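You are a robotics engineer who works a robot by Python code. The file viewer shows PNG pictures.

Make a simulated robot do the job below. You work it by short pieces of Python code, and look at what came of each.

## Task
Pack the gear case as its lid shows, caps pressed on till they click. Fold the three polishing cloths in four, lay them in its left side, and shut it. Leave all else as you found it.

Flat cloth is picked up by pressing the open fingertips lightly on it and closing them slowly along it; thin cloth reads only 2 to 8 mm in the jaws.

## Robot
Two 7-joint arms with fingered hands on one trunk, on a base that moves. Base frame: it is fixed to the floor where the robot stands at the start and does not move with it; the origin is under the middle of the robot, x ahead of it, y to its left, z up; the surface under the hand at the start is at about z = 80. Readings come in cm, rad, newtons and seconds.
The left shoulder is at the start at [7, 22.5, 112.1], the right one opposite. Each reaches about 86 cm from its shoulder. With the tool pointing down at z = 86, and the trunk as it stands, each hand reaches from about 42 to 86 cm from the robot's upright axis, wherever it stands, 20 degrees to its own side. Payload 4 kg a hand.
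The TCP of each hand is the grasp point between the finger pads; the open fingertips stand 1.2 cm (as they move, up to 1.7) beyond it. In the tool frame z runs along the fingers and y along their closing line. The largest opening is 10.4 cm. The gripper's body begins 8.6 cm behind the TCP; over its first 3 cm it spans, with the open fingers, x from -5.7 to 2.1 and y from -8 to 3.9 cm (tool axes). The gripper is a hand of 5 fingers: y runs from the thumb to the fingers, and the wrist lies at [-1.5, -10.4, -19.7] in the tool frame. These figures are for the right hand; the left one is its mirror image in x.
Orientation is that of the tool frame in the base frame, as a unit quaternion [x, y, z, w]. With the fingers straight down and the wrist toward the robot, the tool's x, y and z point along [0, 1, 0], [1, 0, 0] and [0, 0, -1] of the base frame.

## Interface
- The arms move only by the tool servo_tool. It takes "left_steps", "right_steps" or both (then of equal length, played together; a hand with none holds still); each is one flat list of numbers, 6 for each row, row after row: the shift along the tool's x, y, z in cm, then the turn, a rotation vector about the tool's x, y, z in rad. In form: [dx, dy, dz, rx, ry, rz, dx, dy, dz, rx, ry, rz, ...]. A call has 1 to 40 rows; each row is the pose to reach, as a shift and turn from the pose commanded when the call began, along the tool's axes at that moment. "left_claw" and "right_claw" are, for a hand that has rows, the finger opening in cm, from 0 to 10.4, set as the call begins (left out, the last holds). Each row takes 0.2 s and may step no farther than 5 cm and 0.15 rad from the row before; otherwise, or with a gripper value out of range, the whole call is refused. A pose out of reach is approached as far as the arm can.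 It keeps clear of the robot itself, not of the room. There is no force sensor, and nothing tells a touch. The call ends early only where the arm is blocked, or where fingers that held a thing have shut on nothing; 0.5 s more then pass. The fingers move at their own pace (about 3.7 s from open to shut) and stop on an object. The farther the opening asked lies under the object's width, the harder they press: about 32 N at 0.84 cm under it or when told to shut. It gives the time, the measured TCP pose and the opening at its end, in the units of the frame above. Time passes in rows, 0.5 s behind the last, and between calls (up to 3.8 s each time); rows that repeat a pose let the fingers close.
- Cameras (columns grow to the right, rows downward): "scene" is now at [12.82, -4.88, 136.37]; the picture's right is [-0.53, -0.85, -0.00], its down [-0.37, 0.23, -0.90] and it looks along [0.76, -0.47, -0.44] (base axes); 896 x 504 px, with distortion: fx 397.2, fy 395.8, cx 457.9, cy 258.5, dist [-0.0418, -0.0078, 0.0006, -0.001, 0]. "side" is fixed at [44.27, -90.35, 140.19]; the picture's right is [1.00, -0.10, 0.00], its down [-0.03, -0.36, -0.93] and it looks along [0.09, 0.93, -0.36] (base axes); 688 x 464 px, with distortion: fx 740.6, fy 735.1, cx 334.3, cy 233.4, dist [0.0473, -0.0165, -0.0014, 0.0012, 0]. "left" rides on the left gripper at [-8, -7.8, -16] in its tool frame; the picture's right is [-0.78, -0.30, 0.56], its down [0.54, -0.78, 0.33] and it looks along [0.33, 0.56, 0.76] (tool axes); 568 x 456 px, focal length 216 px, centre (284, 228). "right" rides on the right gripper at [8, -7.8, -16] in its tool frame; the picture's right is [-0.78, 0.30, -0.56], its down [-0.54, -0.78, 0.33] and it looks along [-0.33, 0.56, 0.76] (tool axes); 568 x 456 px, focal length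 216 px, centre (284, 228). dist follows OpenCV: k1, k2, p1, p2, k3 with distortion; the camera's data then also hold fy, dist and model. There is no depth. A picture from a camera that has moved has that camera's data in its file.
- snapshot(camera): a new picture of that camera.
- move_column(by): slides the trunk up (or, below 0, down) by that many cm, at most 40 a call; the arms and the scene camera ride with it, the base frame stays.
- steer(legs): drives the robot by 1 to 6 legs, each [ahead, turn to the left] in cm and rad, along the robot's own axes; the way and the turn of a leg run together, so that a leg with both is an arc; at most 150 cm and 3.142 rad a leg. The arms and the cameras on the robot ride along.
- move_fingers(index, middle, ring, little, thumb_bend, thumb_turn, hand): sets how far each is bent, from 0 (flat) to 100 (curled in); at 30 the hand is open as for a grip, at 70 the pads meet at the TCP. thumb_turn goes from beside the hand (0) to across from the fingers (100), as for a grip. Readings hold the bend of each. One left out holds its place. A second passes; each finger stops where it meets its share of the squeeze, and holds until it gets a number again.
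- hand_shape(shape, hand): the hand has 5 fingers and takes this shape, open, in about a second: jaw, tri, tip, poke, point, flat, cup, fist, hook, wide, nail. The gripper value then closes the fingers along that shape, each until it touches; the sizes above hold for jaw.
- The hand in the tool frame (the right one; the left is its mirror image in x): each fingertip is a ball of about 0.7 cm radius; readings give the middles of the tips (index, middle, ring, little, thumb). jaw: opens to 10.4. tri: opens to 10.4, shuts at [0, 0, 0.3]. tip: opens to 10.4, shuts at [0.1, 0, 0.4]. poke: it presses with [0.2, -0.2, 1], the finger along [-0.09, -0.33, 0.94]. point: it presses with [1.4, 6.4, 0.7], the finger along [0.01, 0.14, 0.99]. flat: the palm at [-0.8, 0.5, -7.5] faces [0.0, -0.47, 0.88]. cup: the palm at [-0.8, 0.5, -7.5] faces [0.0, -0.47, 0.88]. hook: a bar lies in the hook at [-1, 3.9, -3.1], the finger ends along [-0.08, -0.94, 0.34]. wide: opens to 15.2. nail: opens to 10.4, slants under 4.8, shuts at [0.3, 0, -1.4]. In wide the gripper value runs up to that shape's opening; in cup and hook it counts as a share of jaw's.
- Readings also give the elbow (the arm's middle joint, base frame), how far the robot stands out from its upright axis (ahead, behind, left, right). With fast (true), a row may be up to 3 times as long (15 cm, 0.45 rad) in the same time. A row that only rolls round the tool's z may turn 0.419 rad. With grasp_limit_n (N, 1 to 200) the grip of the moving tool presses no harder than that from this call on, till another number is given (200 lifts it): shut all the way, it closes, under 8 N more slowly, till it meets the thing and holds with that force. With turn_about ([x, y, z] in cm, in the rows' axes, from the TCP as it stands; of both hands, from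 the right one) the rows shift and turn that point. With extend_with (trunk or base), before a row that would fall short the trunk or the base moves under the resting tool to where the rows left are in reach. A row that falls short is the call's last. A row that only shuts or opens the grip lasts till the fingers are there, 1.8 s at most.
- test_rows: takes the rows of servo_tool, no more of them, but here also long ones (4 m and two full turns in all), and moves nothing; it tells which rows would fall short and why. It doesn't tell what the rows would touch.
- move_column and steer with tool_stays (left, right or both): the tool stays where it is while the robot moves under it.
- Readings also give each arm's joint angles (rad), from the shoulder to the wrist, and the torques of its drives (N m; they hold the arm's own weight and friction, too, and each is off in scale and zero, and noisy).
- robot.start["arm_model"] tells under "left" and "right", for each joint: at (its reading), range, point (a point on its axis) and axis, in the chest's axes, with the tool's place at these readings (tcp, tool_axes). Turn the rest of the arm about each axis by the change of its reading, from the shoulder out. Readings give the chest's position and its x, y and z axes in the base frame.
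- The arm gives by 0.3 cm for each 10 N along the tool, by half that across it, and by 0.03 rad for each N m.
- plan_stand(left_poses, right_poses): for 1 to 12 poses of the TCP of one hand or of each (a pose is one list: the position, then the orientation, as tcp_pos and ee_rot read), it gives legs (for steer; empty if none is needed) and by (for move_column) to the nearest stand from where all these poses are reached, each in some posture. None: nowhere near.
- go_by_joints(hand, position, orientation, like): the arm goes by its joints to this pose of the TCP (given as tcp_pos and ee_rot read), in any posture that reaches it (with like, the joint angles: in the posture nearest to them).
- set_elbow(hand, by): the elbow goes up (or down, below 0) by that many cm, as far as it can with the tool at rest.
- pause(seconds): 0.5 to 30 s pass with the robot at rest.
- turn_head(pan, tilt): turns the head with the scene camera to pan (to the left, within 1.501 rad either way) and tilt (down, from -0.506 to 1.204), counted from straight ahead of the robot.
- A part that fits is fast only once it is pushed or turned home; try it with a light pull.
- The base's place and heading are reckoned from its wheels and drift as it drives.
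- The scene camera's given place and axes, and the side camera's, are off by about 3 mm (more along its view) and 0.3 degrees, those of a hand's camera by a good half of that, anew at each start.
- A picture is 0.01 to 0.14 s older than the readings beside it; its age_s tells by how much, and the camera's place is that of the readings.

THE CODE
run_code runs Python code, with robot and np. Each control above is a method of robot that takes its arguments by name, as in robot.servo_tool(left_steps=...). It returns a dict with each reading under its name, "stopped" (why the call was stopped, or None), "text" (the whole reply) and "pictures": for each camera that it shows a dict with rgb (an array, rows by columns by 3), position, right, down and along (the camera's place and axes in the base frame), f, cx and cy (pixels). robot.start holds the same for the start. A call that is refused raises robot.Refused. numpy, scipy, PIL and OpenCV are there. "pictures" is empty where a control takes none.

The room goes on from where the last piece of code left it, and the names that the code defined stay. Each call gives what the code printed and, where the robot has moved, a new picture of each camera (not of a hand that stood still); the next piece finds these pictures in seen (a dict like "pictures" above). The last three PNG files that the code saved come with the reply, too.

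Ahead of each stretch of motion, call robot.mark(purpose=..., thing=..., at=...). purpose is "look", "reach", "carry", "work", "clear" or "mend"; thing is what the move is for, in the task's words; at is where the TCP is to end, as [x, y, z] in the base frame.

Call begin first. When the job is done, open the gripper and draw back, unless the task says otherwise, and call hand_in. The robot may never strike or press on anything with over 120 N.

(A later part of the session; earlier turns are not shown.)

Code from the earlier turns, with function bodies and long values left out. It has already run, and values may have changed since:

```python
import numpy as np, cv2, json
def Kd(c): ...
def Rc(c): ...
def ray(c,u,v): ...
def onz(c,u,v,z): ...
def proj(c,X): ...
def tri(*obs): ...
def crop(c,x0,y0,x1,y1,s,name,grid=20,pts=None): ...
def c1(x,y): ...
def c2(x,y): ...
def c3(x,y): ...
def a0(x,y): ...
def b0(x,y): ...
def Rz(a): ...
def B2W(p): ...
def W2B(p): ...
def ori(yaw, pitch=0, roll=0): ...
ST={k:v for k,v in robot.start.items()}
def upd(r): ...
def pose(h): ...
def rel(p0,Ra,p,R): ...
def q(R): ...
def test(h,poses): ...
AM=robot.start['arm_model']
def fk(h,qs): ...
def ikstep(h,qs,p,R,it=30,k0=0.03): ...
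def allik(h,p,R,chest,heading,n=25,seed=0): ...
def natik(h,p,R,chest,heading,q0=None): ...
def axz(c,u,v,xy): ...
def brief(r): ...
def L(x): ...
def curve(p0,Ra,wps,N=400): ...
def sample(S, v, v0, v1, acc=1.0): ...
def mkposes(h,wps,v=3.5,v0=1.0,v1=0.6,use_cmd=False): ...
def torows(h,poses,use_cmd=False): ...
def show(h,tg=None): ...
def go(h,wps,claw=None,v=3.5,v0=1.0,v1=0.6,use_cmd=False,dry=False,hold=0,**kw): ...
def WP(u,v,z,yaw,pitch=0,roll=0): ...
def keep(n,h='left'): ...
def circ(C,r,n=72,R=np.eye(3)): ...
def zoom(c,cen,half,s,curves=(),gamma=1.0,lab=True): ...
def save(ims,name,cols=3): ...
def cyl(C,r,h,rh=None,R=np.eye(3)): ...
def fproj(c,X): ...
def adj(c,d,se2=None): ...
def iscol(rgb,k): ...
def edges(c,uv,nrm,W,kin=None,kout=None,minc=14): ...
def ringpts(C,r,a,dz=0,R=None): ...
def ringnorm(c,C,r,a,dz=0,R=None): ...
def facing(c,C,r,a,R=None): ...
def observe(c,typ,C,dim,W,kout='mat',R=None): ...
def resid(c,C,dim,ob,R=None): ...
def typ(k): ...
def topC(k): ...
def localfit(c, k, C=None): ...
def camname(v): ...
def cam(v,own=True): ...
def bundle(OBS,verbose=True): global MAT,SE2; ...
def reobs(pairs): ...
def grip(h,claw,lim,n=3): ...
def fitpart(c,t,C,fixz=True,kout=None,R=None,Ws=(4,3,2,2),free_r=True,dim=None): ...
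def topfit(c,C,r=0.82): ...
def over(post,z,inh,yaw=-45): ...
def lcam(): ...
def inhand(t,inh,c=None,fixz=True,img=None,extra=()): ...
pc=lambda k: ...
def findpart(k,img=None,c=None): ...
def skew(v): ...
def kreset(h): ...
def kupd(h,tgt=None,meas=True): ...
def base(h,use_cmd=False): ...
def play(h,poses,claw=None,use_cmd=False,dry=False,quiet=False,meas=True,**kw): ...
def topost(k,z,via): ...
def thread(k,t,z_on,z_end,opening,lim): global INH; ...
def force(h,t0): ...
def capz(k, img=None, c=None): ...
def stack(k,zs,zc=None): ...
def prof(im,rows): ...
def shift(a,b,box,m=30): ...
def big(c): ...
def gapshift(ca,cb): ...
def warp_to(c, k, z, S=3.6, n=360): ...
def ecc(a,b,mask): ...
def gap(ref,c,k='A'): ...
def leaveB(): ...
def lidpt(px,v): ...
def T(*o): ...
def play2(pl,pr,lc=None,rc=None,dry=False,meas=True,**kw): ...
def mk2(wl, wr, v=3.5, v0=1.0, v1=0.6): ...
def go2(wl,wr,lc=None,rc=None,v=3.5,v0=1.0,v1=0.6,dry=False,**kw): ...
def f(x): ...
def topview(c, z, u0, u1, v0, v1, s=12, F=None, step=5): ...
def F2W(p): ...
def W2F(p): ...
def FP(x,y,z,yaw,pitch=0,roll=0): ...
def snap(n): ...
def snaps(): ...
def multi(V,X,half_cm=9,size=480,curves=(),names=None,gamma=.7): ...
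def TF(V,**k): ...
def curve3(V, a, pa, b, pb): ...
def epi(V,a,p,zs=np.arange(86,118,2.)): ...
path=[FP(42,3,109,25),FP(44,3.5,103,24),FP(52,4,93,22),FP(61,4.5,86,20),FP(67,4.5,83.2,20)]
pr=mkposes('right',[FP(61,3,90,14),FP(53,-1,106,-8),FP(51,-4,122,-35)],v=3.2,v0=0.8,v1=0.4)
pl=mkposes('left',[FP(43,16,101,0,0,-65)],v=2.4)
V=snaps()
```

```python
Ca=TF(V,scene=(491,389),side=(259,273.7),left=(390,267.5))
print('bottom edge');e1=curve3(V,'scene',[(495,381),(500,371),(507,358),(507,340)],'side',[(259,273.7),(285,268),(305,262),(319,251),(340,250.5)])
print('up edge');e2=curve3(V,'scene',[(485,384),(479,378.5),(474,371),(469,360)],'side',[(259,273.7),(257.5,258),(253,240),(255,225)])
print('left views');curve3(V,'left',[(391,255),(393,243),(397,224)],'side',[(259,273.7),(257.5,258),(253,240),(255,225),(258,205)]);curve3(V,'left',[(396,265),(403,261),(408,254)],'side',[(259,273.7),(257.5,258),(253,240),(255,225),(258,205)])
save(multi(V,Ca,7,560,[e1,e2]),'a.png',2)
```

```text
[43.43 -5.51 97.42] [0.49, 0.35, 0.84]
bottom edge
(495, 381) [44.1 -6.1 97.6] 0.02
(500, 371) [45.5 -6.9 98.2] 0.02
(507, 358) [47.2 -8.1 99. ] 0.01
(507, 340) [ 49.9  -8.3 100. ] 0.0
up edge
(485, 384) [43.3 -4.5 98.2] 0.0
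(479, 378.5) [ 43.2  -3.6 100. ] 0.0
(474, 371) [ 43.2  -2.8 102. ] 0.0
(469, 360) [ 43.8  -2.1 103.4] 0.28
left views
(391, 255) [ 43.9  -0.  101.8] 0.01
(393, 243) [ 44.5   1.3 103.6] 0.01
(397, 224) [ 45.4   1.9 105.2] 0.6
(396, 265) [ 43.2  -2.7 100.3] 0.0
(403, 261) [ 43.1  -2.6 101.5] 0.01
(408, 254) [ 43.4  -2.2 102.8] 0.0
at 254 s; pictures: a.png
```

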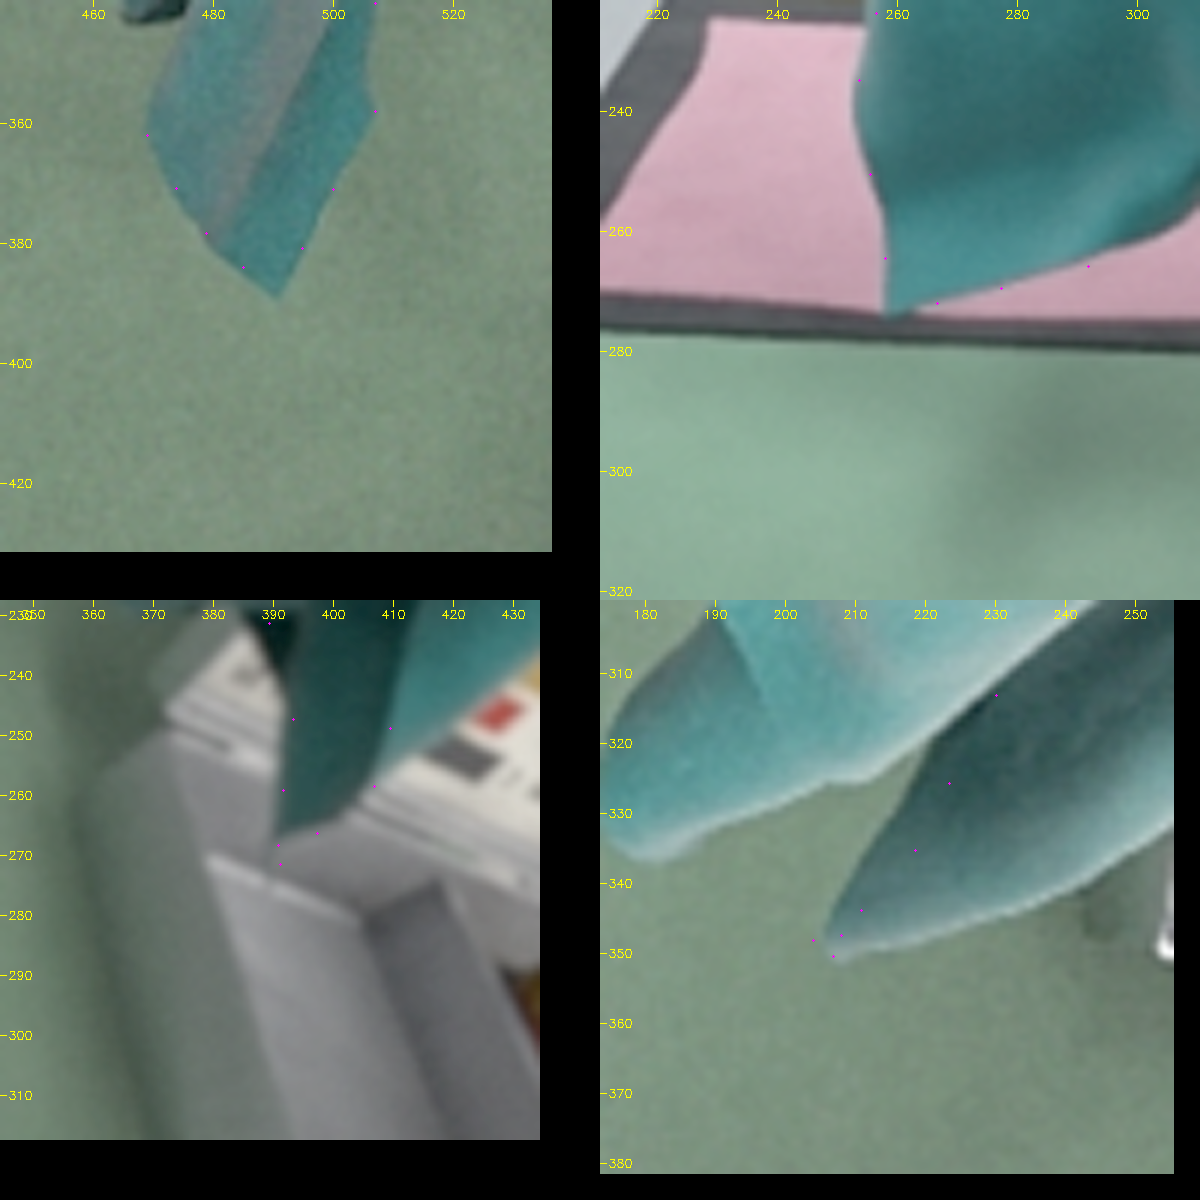

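```python
def tealtip(c,uv,r=14,col='teal'):
    return None
Vs=[snaps() for _ in range(3)]
save([zoom(v['scene'],(488,375),25,7) for v in Vs]+[zoom(v['side'],(265,262),25,7) for v in Vs],'a.png')
def sim(h,poses,q0=None,show_=True):
    chest=np.array(ST['chest position']);hd=ST['robot x, y, heading'][2];qs=np.array(ST[h+'_joint angles'] if q0 is None else q0);rg=np.array(AM[h]['range'])
    for i,(p,R) in enumerate(poses):
        qs,e,er,pts=ikstep(h,qs,Rz(hd).T@(p-chest),Rz(hd).T@R,6,0.03)
        if show_ and (i%3==0 or i==len(poses)-1): print(i,qs.round(2),round(e,1),'elb',W2F(Rz(hd)@pts[3]+chest).round(0),'wr',W2F(Rz(hd)@pts[5]+chest).round(0))
    return qs
for yw,ro,pi in [(40,-75,0),(30,-60,0)]:
    t=FP(45.1,-5.1,100.6,yw,pi,ro);pre=(t[0]-t[1][:,2]*7,t[1]);print(W2F(t[1][:,2]).round(2),W2F(t[1][:,1]).round(2))
    ps=mkposes('left',[pre,t],v=2.5);sim('left',ps);play('left',ps,dry=True)
```

```text
[ 0.62 -0.74 -0.26] [0.77 0.64 0.  ]
0 [ 0.16  1.26 -0.82  2.13  2.6   0.   -0.37] 0.0 elb [ 11.  53. 119.] wr [ 31.  33. 108.]
3 [ 0.18  1.12 -1.    2.31  2.51  0.49 -0.37] 0.0 elb [ 11.  51. 115.] wr [ 26.  25. 108.]
6 [ 0.13  0.82 -1.1   2.35  2.39  0.89 -0.47] 0.0 elb [ 11.  45. 107.] wr [ 22.  16. 107.]
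9 [ 0.07  0.5  -1.14  2.25  2.2   1.12 -0.53] 0.0 elb [ 10.  37. 101.] wr [ 20.   8. 106.]
12 [ 0.14  0.35 -1.12  2.07  2.23  1.08 -0.55] 0.0 elb [13. 32. 99.] wr [ 24.   4. 105.]
13 [ 0.15  0.33 -1.11  2.04  2.23  1.07 -0.55] 0.0 elb [13. 31. 99.] wr [ 25.   3. 104.]
14 rows every row is in reach
[ 0.43 -0.75 -0.5 ] [0.87 0.5  0.  ]
0 [ 0.31  1.29 -0.98  2.16  2.59  0.06 -0.33] 0.0 elb [ 12.  54. 121.] wr [ 31.  32. 109.]
3 [ 0.69  1.09 -1.45  2.41  2.78  0.79 -0.5 ] 0.0 elb [ 18.  51. 117.] wr [ 26.  21. 112.]
6 [ 0.65  0.67 -1.46  2.39  2.76  1.38 -0.61] 0.0 elb [ 24.  41. 109.] wr [ 24.  10. 113.]
9 [ 0.61  0.5  -1.42  2.19  2.74  1.32 -0.64] 0.0 elb [ 25.  37. 106.] wr [ 27.   6. 110.]
10 [ 0.6   0.48 -1.41  2.15  2.73  1.3  -0.64] 0.0 elb [ 25.  36. 106.] wr [ 27.   5. 109.]
11 rows every row is in reach
at 260 s; pictures: scene, side, a.png
```

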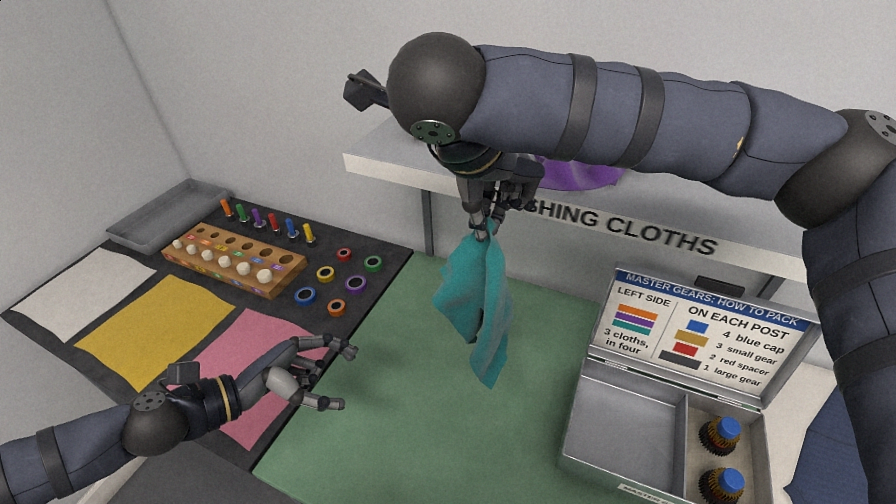

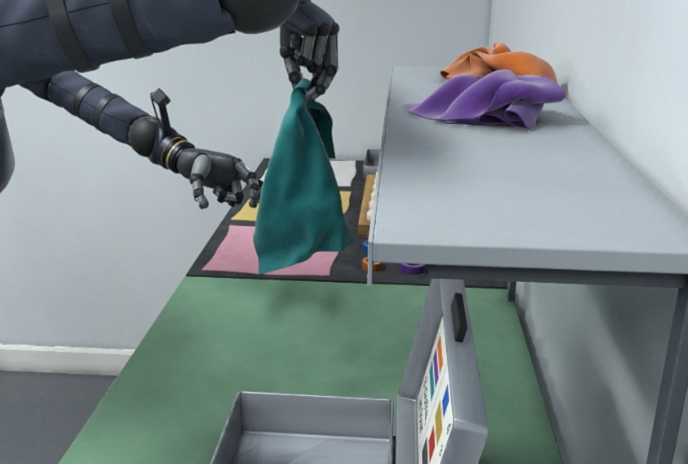

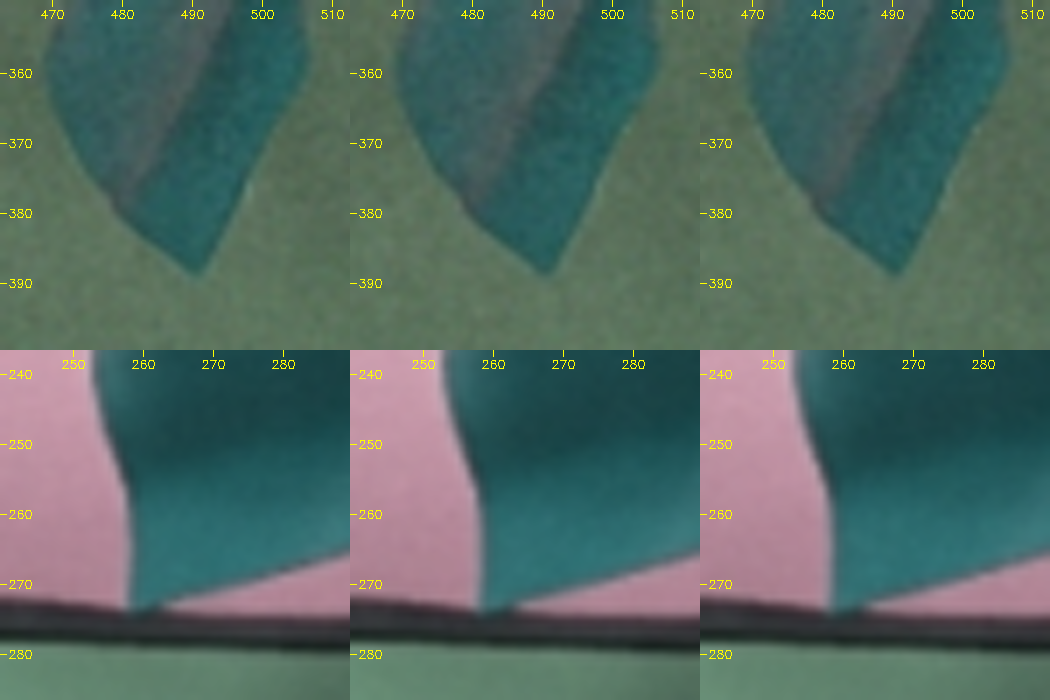

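```python
t=FP(45.0,-5.0,100.5,35,0,-75);pre=(t[0]-t[1][:,2]*7,t[1])
robot.mark(purpose="reach",thing="teal polishing cloth",at=L(t[0]))
go('left',[pre,t],v=2.6,dry=True)
r=go('left',[pre,t],v=2.6,v1=0.5,claw=6.0)
V=snaps();save(multi(V,t[0],6,520,names=['scene','side','left','right']),'a.png',2)
```

```text
12 rows every row is in reach
left t=263.1 B=[ 43.35  12.99 100.52] w=5.98 q=[ 0.16  0.39 -1.1   2.06  2.3   0.98 -0.56] elb=[ -1.  36. 100.] chest=130.4 err=[-0.03  0.01  0.02] rerr=[-0.003  0.001  0.001]
at 264 s; pictures: scene, left, side, a.png
```

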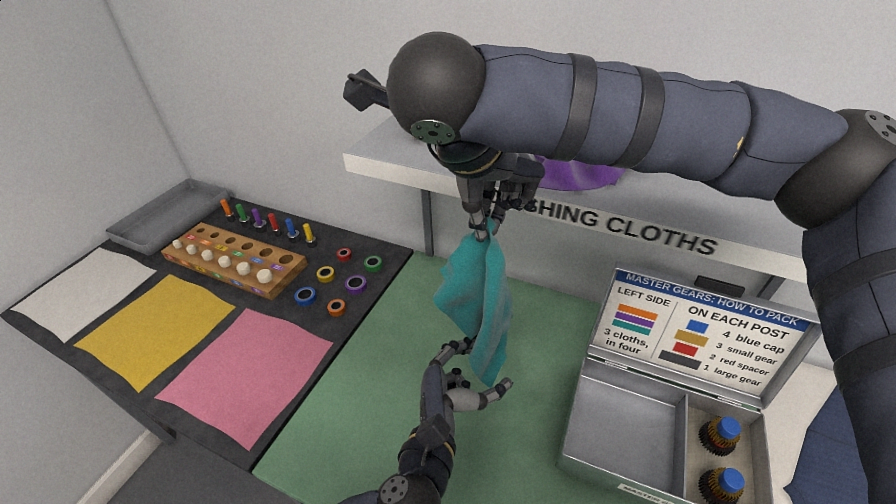

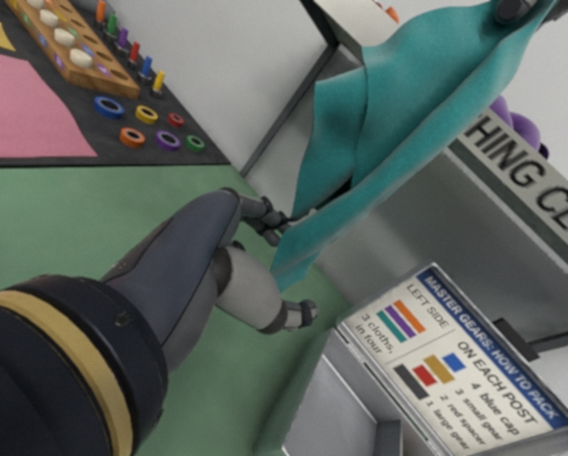

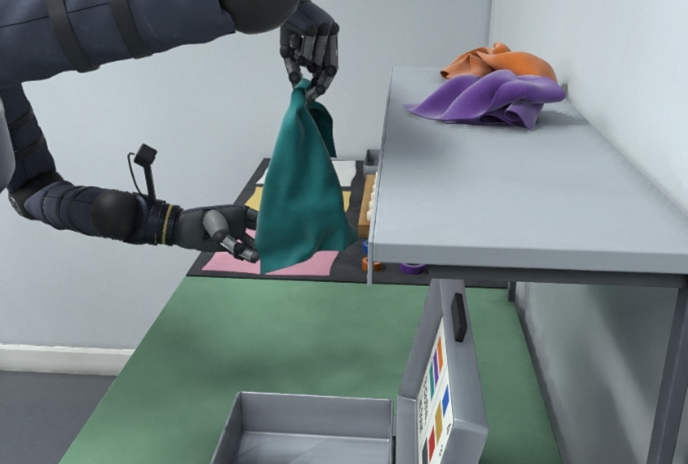

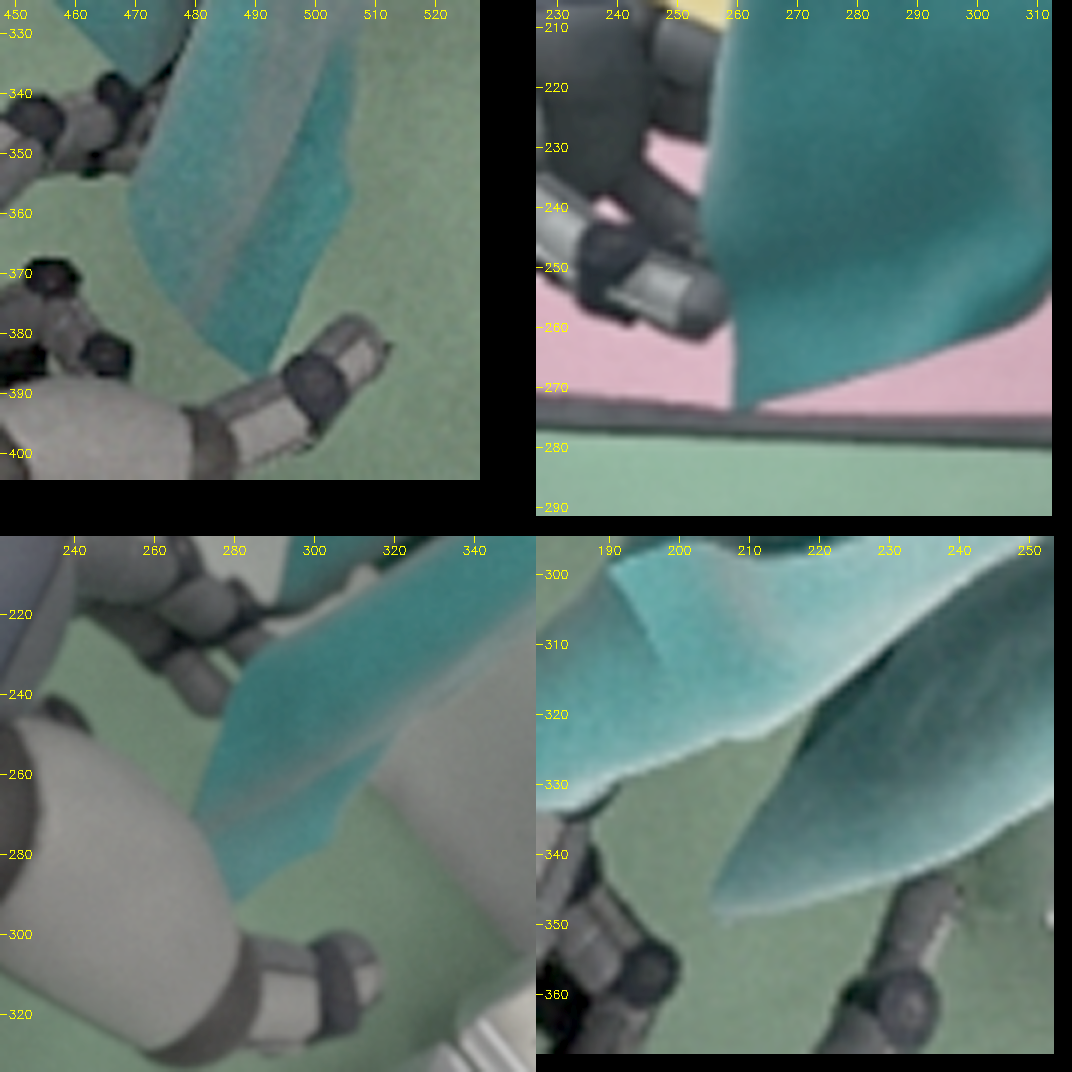

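```python
r=grip('left',0,20,1)
V=snaps();save(multi(V,t[0],6,520,names=['scene','side','left','right']),'a.png',2)
```

```text
left t=270.7 B=[ 43.36  13.01 100.52] w=0.0 q=[ 0.16  0.39 -1.1   2.06  2.3   0.98 -0.56] elb=[ -1.  36. 100.] chest=130.4
None [[-0.81, 0.22, 0.45], [0.89, 0.36, 0.52], [2.46, -0.72, -5.99], [3.52, -0.74, -6.46], [0.17, -0.9, 0.44]]
at 271 s; pictures: scene, left, side, a.png
```

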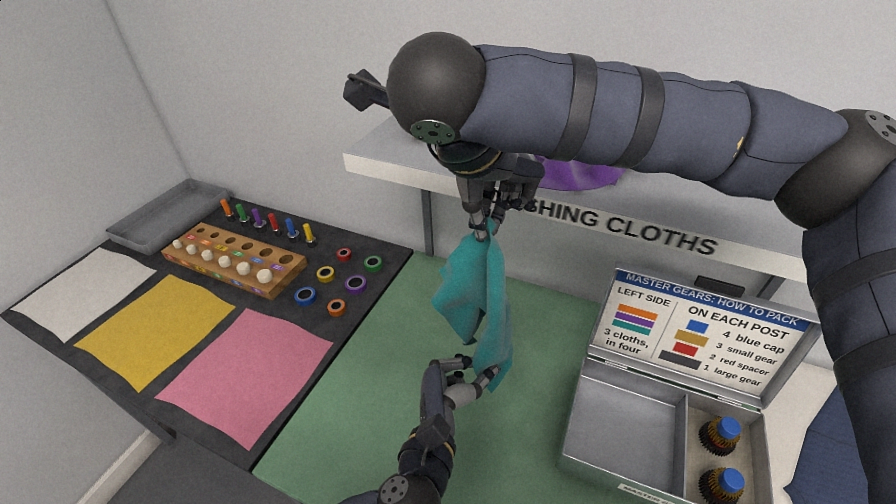

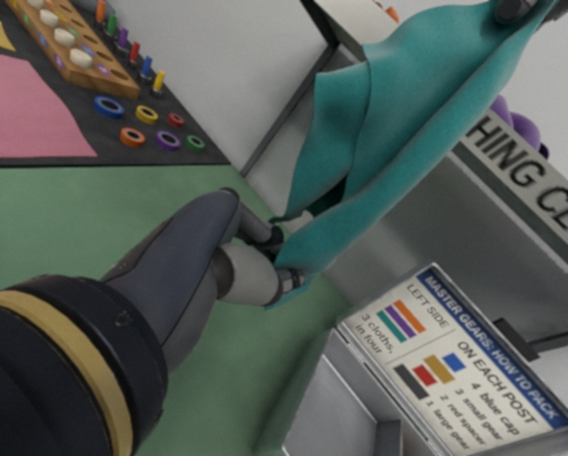

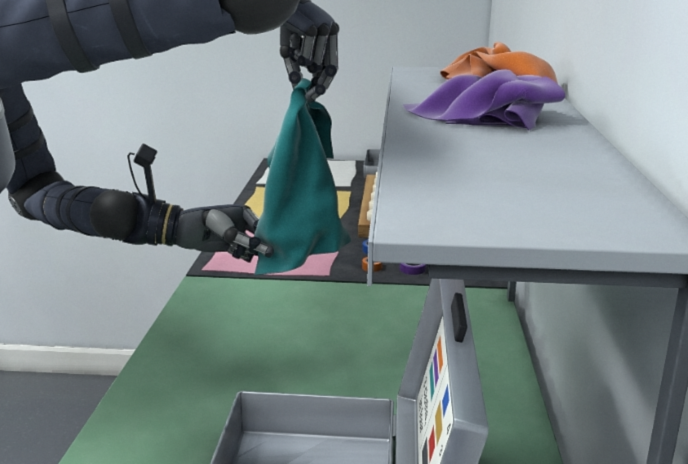

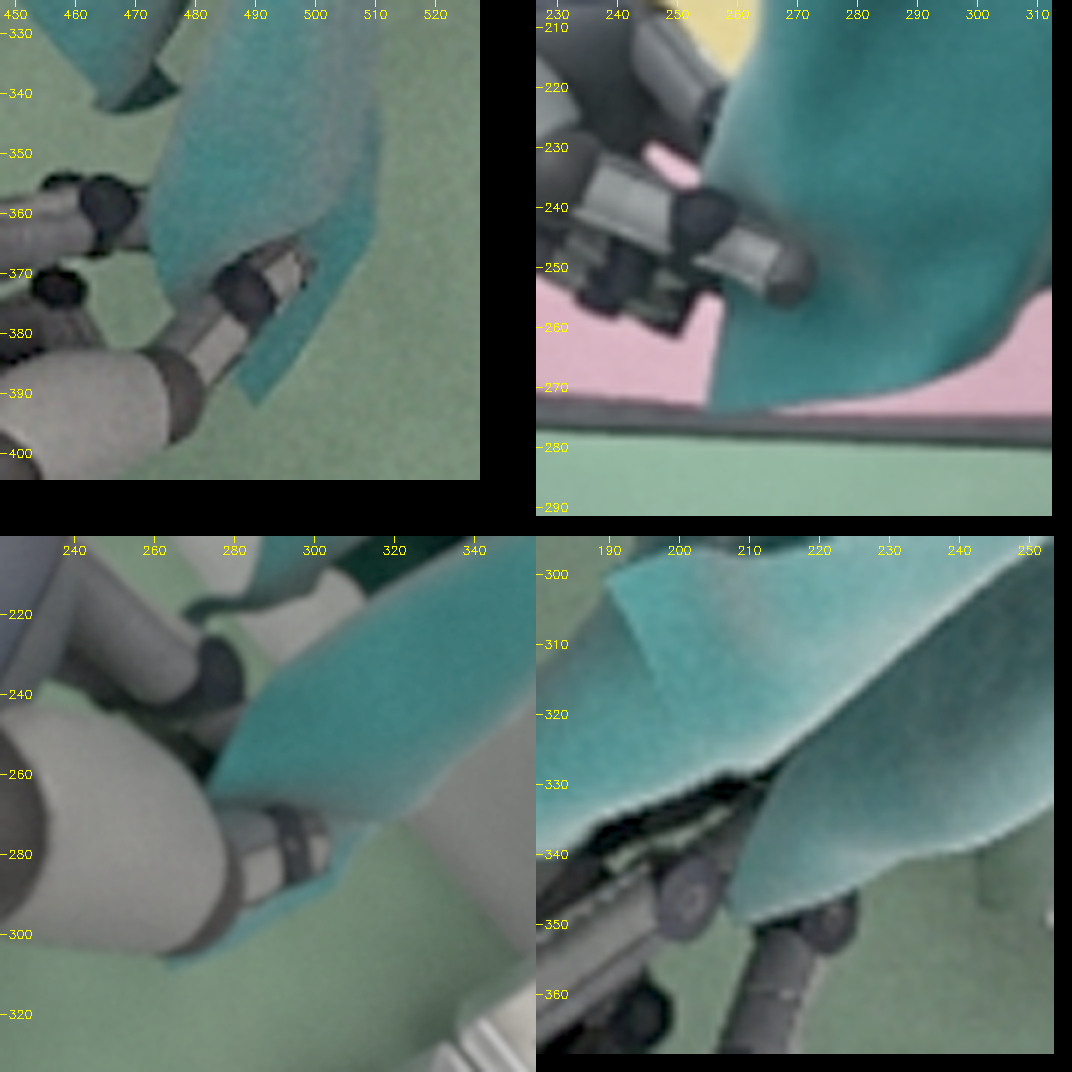

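```python
wl=[FP(44,3,102,0,0,-75),FP(45,8,108,-30,0,-50),FP(47,10,118,-42,0,0)]
wr=[FP(50,-7,118,-18),FP(49,-9,115,8),FP(47,-9.5,114,35)]
pl,pr=mk2(wl,wr,v=3.0);print([round(float(np.linalg.norm(a[0]-b[0])),1) for a,b in zip(pl,pr)])
sim('left',pl);sim('right',pr);play2(pl,pr,dry=True)
```

```text
[22.0, 21.5, 21.0, 20.5, 20.2, 20.0, 19.8, 19.7, 19.4, 19.2, 19.0, 18.9, 18.8, 18.8, 18.8, 18.9, 18.9, 19.1, 19.2, 19.3, 19.5, 19.6, 19.7, 19.8, 19.9, 19.9]
0 [ 0.17  0.44 -1.09  2.09  2.34  0.93 -0.56] 0.0 elb [ 13.  35. 100.] wr [ 26.   7. 104.]
3 [ 0.28  0.73 -1.1   2.14  2.53  0.61 -0.49] 0.0 elb [ 15.  43. 106.] wr [ 28.  15. 105.]
6 [ 0.46  0.94 -1.16  2.08  2.57  0.2  -0.34] 0.0 elb [ 18.  48. 112.] wr [ 33.  22. 106.]
9 [ 0.98  1.07 -1.57  2.06  2.58  0.01 -0.24] 0.0 elb [ 22.  50. 121.] wr [ 37.  26. 110.]
12 [ 1.44  1.08 -1.89  2.01  2.41 -0.23 -0.03] 0.0 elb [ 25.  50. 127.] wr [ 42.  27. 116.]
15 [ 1.68  1.05 -1.96  2.01  2.13 -0.42  0.21] 0.0 elb [ 26.  50. 132.] wr [ 44.  26. 122.]
18 [ 1.88  1.01 -1.99  2.08  1.8  -0.56  0.48] 0.0 elb [ 26.  49. 135.] wr [ 43.  24. 129.]
21 [ 1.98  0.95 -1.93  2.13  1.59 -0.76  0.6 ] 0.0 elb [ 27.  48. 138.] wr [ 42.  21. 134.]
24 [ 2.02  0.89 -1.86  2.15  1.5  -0.91  0.62] 0.0 elb [ 28.  47. 139.] wr [ 40.  19. 137.]
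25 [ 2.02  0.89 -1.84  2.15  1.49 -0.94  0.62] 0.0 elb [ 28.  47. 140.] wr [ 40.  18. 138.]
0 [ 1.8   0.29 -1.49  1.8   1.23 -1.97  1.96] 0.0 elb [ 38. -30. 138.] wr [ 41.   0. 141.]
3 [ 1.85  0.38 -1.58  1.91  1.24 -1.81  1.9 ] 0.0 elb [ 37. -33. 139.] wr [ 40.  -2. 140.]
6 [ 1.86  0.46 -1.65  2.    1.21 -1.68  1.82] 0.0 elb [ 36. -36. 139.] wr [ 40.  -5. 138.]
9 [ 1.85  0.55 -1.68  2.08  1.16 -1.55  1.67] 0.0 elb [ 35. -39. 138.] wr [ 39.  -8. 136.]
12 [ 1.83  0.65 -1.69  2.13  1.12 -1.42  1.5 ] 0.0 elb [ 33. -41. 137.] wr [ 39. -11. 135.]
15 [ 1.8   0.72 -1.68  2.16  1.11 -1.31  1.31] 0.0 elb [ 32. -43. 136.] wr [ 39. -13. 135.]
18 [ 1.77  0.78 -1.66  2.17  1.13 -1.22  1.14] 0.0 elb [ 31. -45. 135.] wr [ 39. -14. 134.]
21 [ 1.74  0.82 -1.64  2.18  1.17 -1.14  0.97] 0.0 elb [ 30. -46. 134.] wr [ 39. -16. 134.]
24 [ 1.71  0.85 -1.62  2.18  1.22 -1.1   0.84] 0.0 elb [ 30. -46. 134.] wr [ 39. -17. 134.]
25 [ 1.71  0.85 -1.61  2.18  1.23 -1.1   0.82] 0.0 elb [ 30. -46. 134.] wr [ 39. -17. 134.]
26 rows ['every row is in reach']
at 275 s; pictures: scene, side
```

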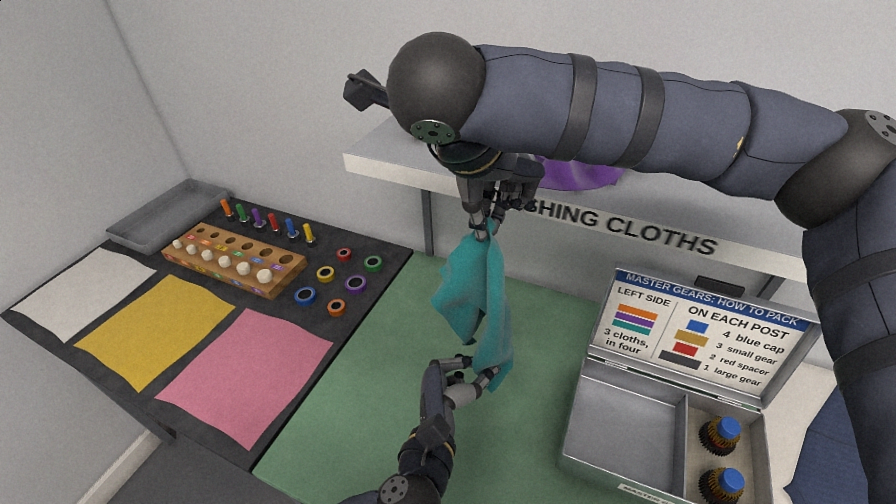

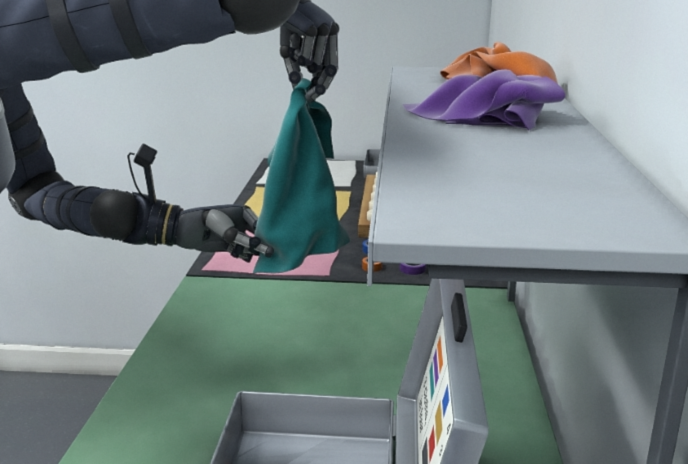

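```python
show('left'); show('right')
V=snaps()
save([V['scene']['rgb'],V['side']['rgb'],V['left']['rgb'],V['right']['rgb']],'a.png',2)
print(len(pl),len(pr))
import inspect
```

```text
left t=270.7 B=[ 43.36  13.01 100.52] w=0.0 q=[ 0.16  0.39 -1.1   2.06  2.3   0.98 -0.56] elb=[ -1.  36. 100.] chest=130.4
right t=270.7 B=[ 48.51  16.28 122.02] w=0.0 q=[ 1.78  0.27 -1.44  1.78  1.21 -2.01  1.96] elb=[ 47. -12. 137.] chest=130.4
26 26
at 280 s; pictures: a.png
```

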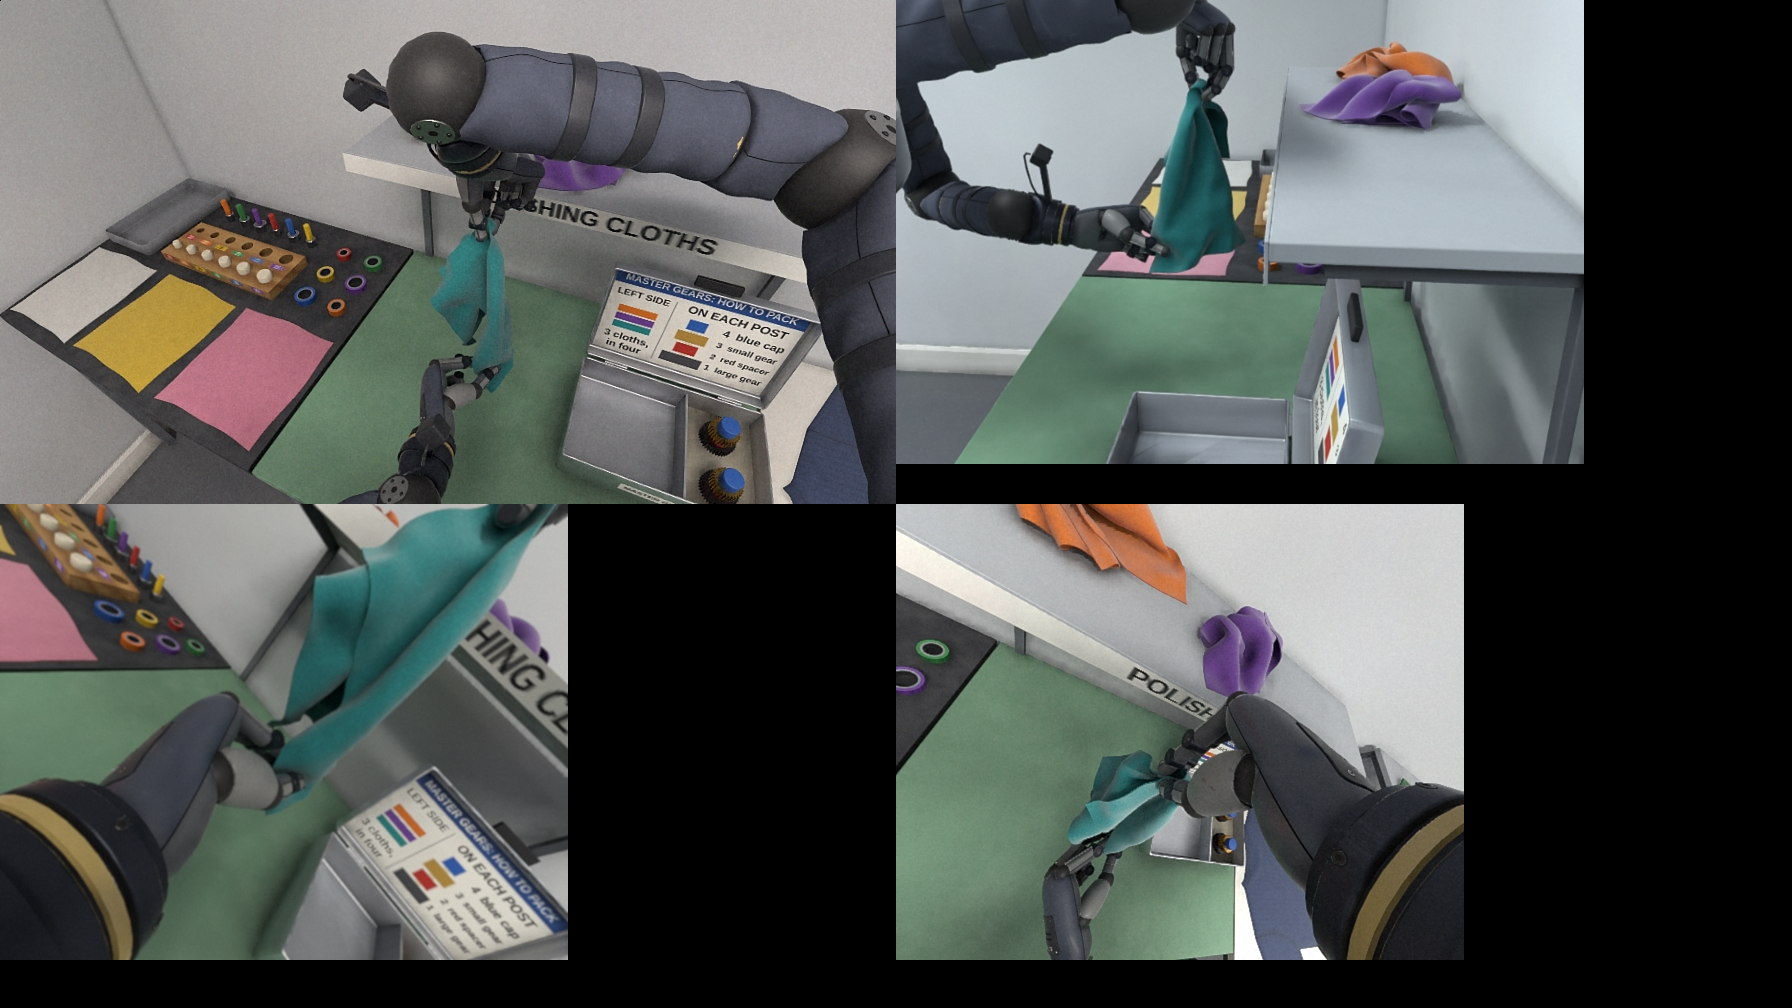

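```python
robot.mark(purpose='work',thing='teal polishing cloth',at=L(F2W([47,10,118])))
wl=[FP(44,3,102,0,0,-75),FP(45,8,108,-30,0,-50),FP(47,10,118,-42,0,0)]
wr=[FP(50,-7,118,-18),FP(49,-9,115,8),FP(47,-9.5,114,35)]
pl,pr=mk2(wl,wr,v=3.0)
print([round(float(np.linalg.norm(a[0]-b[0])),1) for a,b in zip(pl,pr)])
r=play2(pl,pr)
V=snaps()
save([V['scene']['rgb'],V['side']['rgb'],V['left']['rgb'],V['right']['rgb']],'a.png',2)
```

```text
[22.0, 21.5, 21.0, 20.5, 20.2, 20.0, 19.8, 19.7, 19.4, 19.2, 19.0, 18.9, 18.8, 18.8, 18.8, 18.9, 18.9, 19.1, 19.2, 19.3, 19.5, 19.6, 19.7, 19.8, 19.9, 19.9]
left t=285.3 B=[ 39.34  27.51 118.  ] w=0.0 q=[ 2.27  0.81 -2.14  2.15  1.56 -0.74  0.65] elb=[  7.  52. 145.] chest=130.48 err=[-0.02 -0.06  0.  ] rerr=[ 0.001 -0.004  0.005]
right t=285.3 B=[ 46.9    9.79 114.11] w=0.0 q=[ 1.66  0.85 -1.56  2.18  1.22 -1.12  0.81] elb=[ 45. -31. 133.] chest=130.48 err=[-0.08  0.17  0.11] rerr=[0.004 0.001 0.003]
at 286 s; pictures: scene, right, left, side, a.png
```

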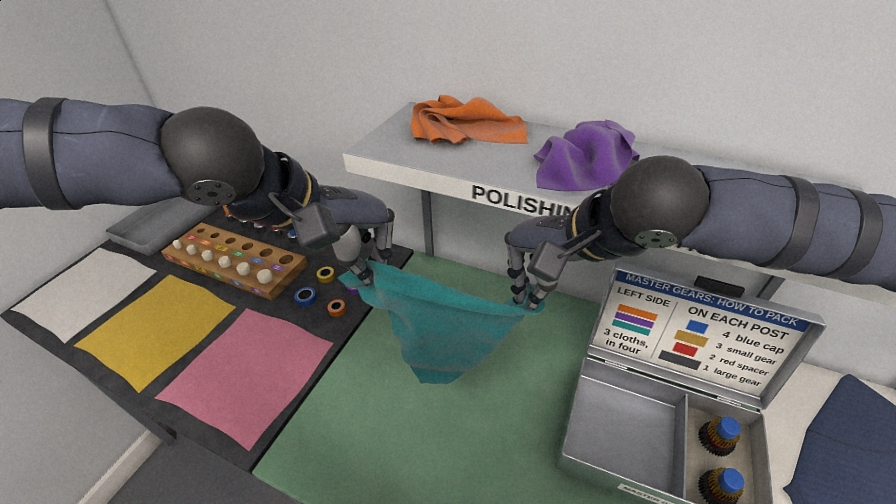

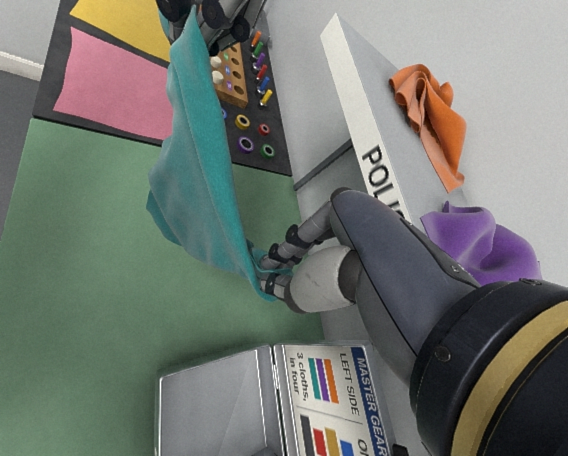

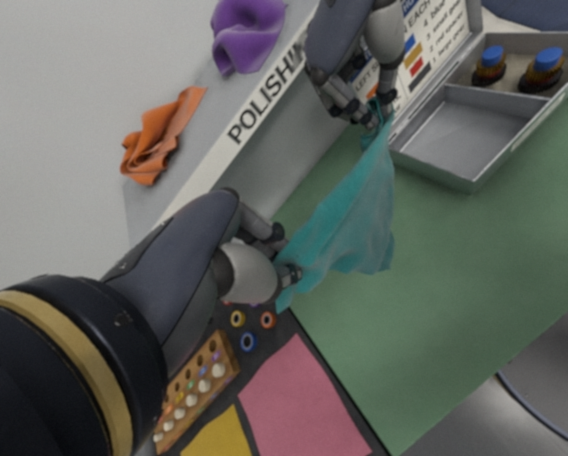

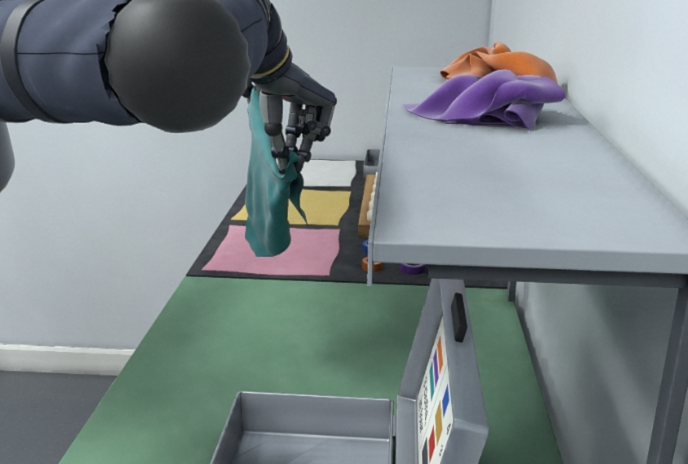

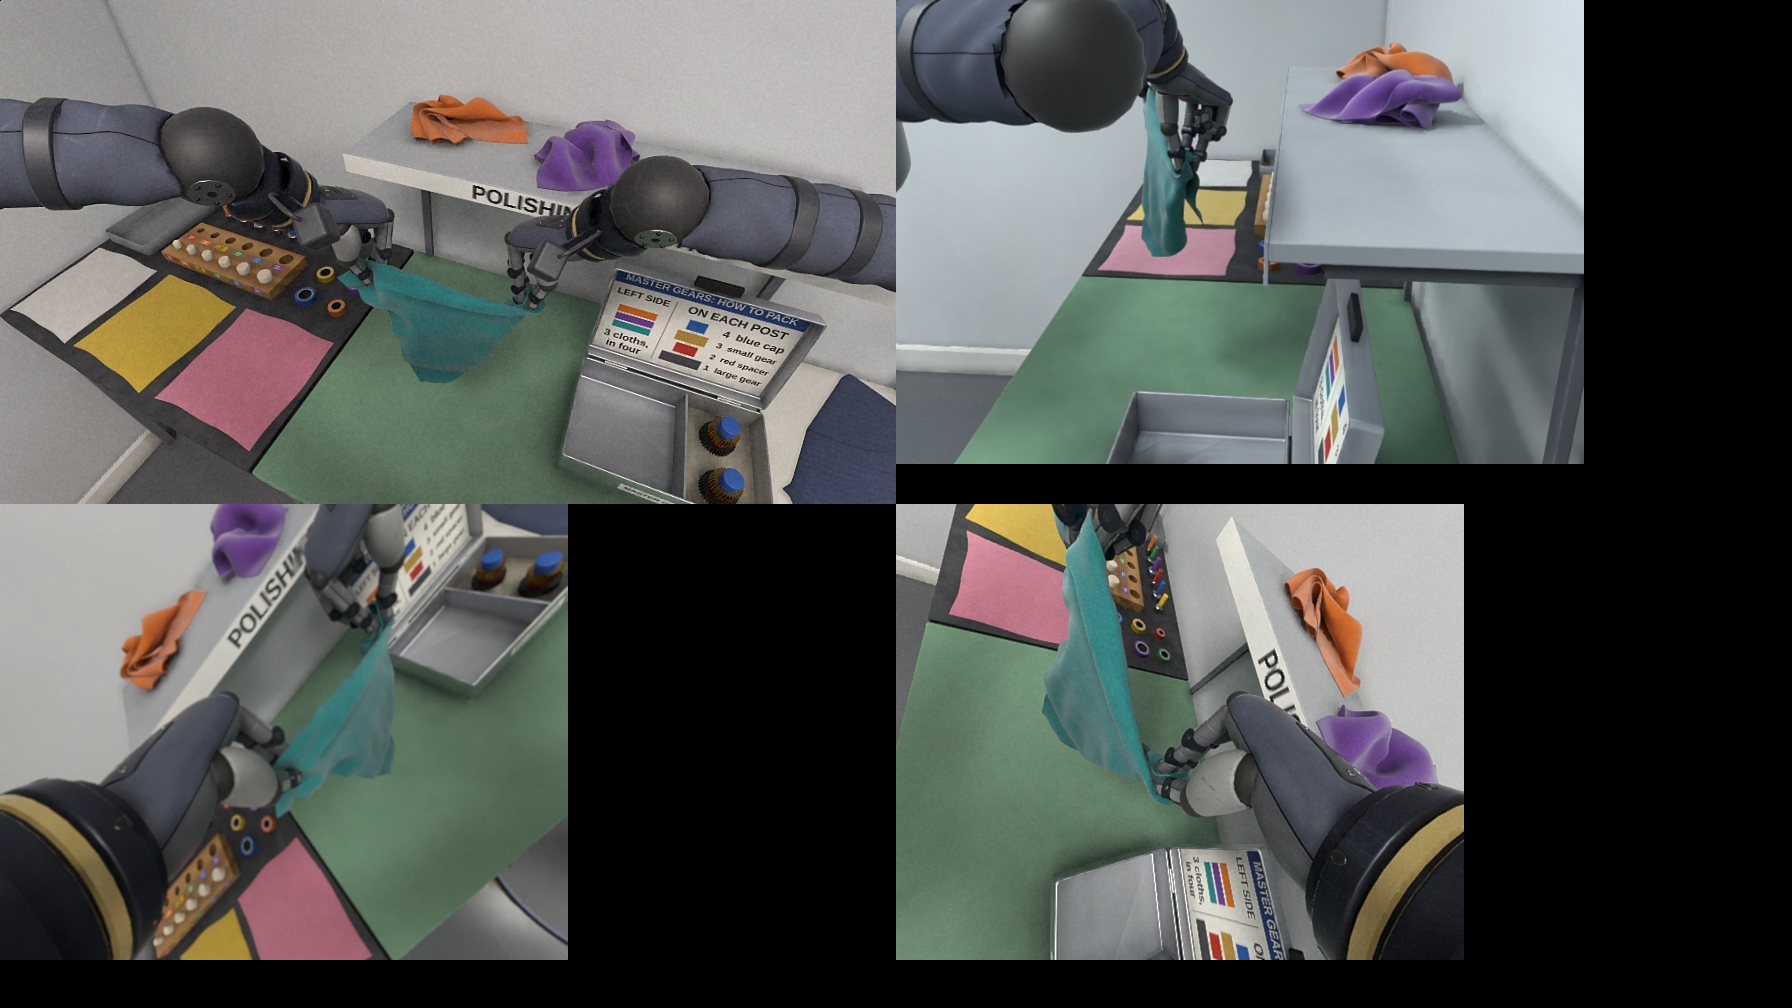

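```python
X=F2W([47,0,108])
save(multi(V,X,half_cm=17,size=720),'a.png',2)
save(multi(V,pose('right')[0],half_cm=7,size=600),'b.png',2)
save(multi(V,pose('left')[0],half_cm=7,size=600),'c.png',2)
```

```text
at 286 s; pictures: a.png, b.png, c.png
```

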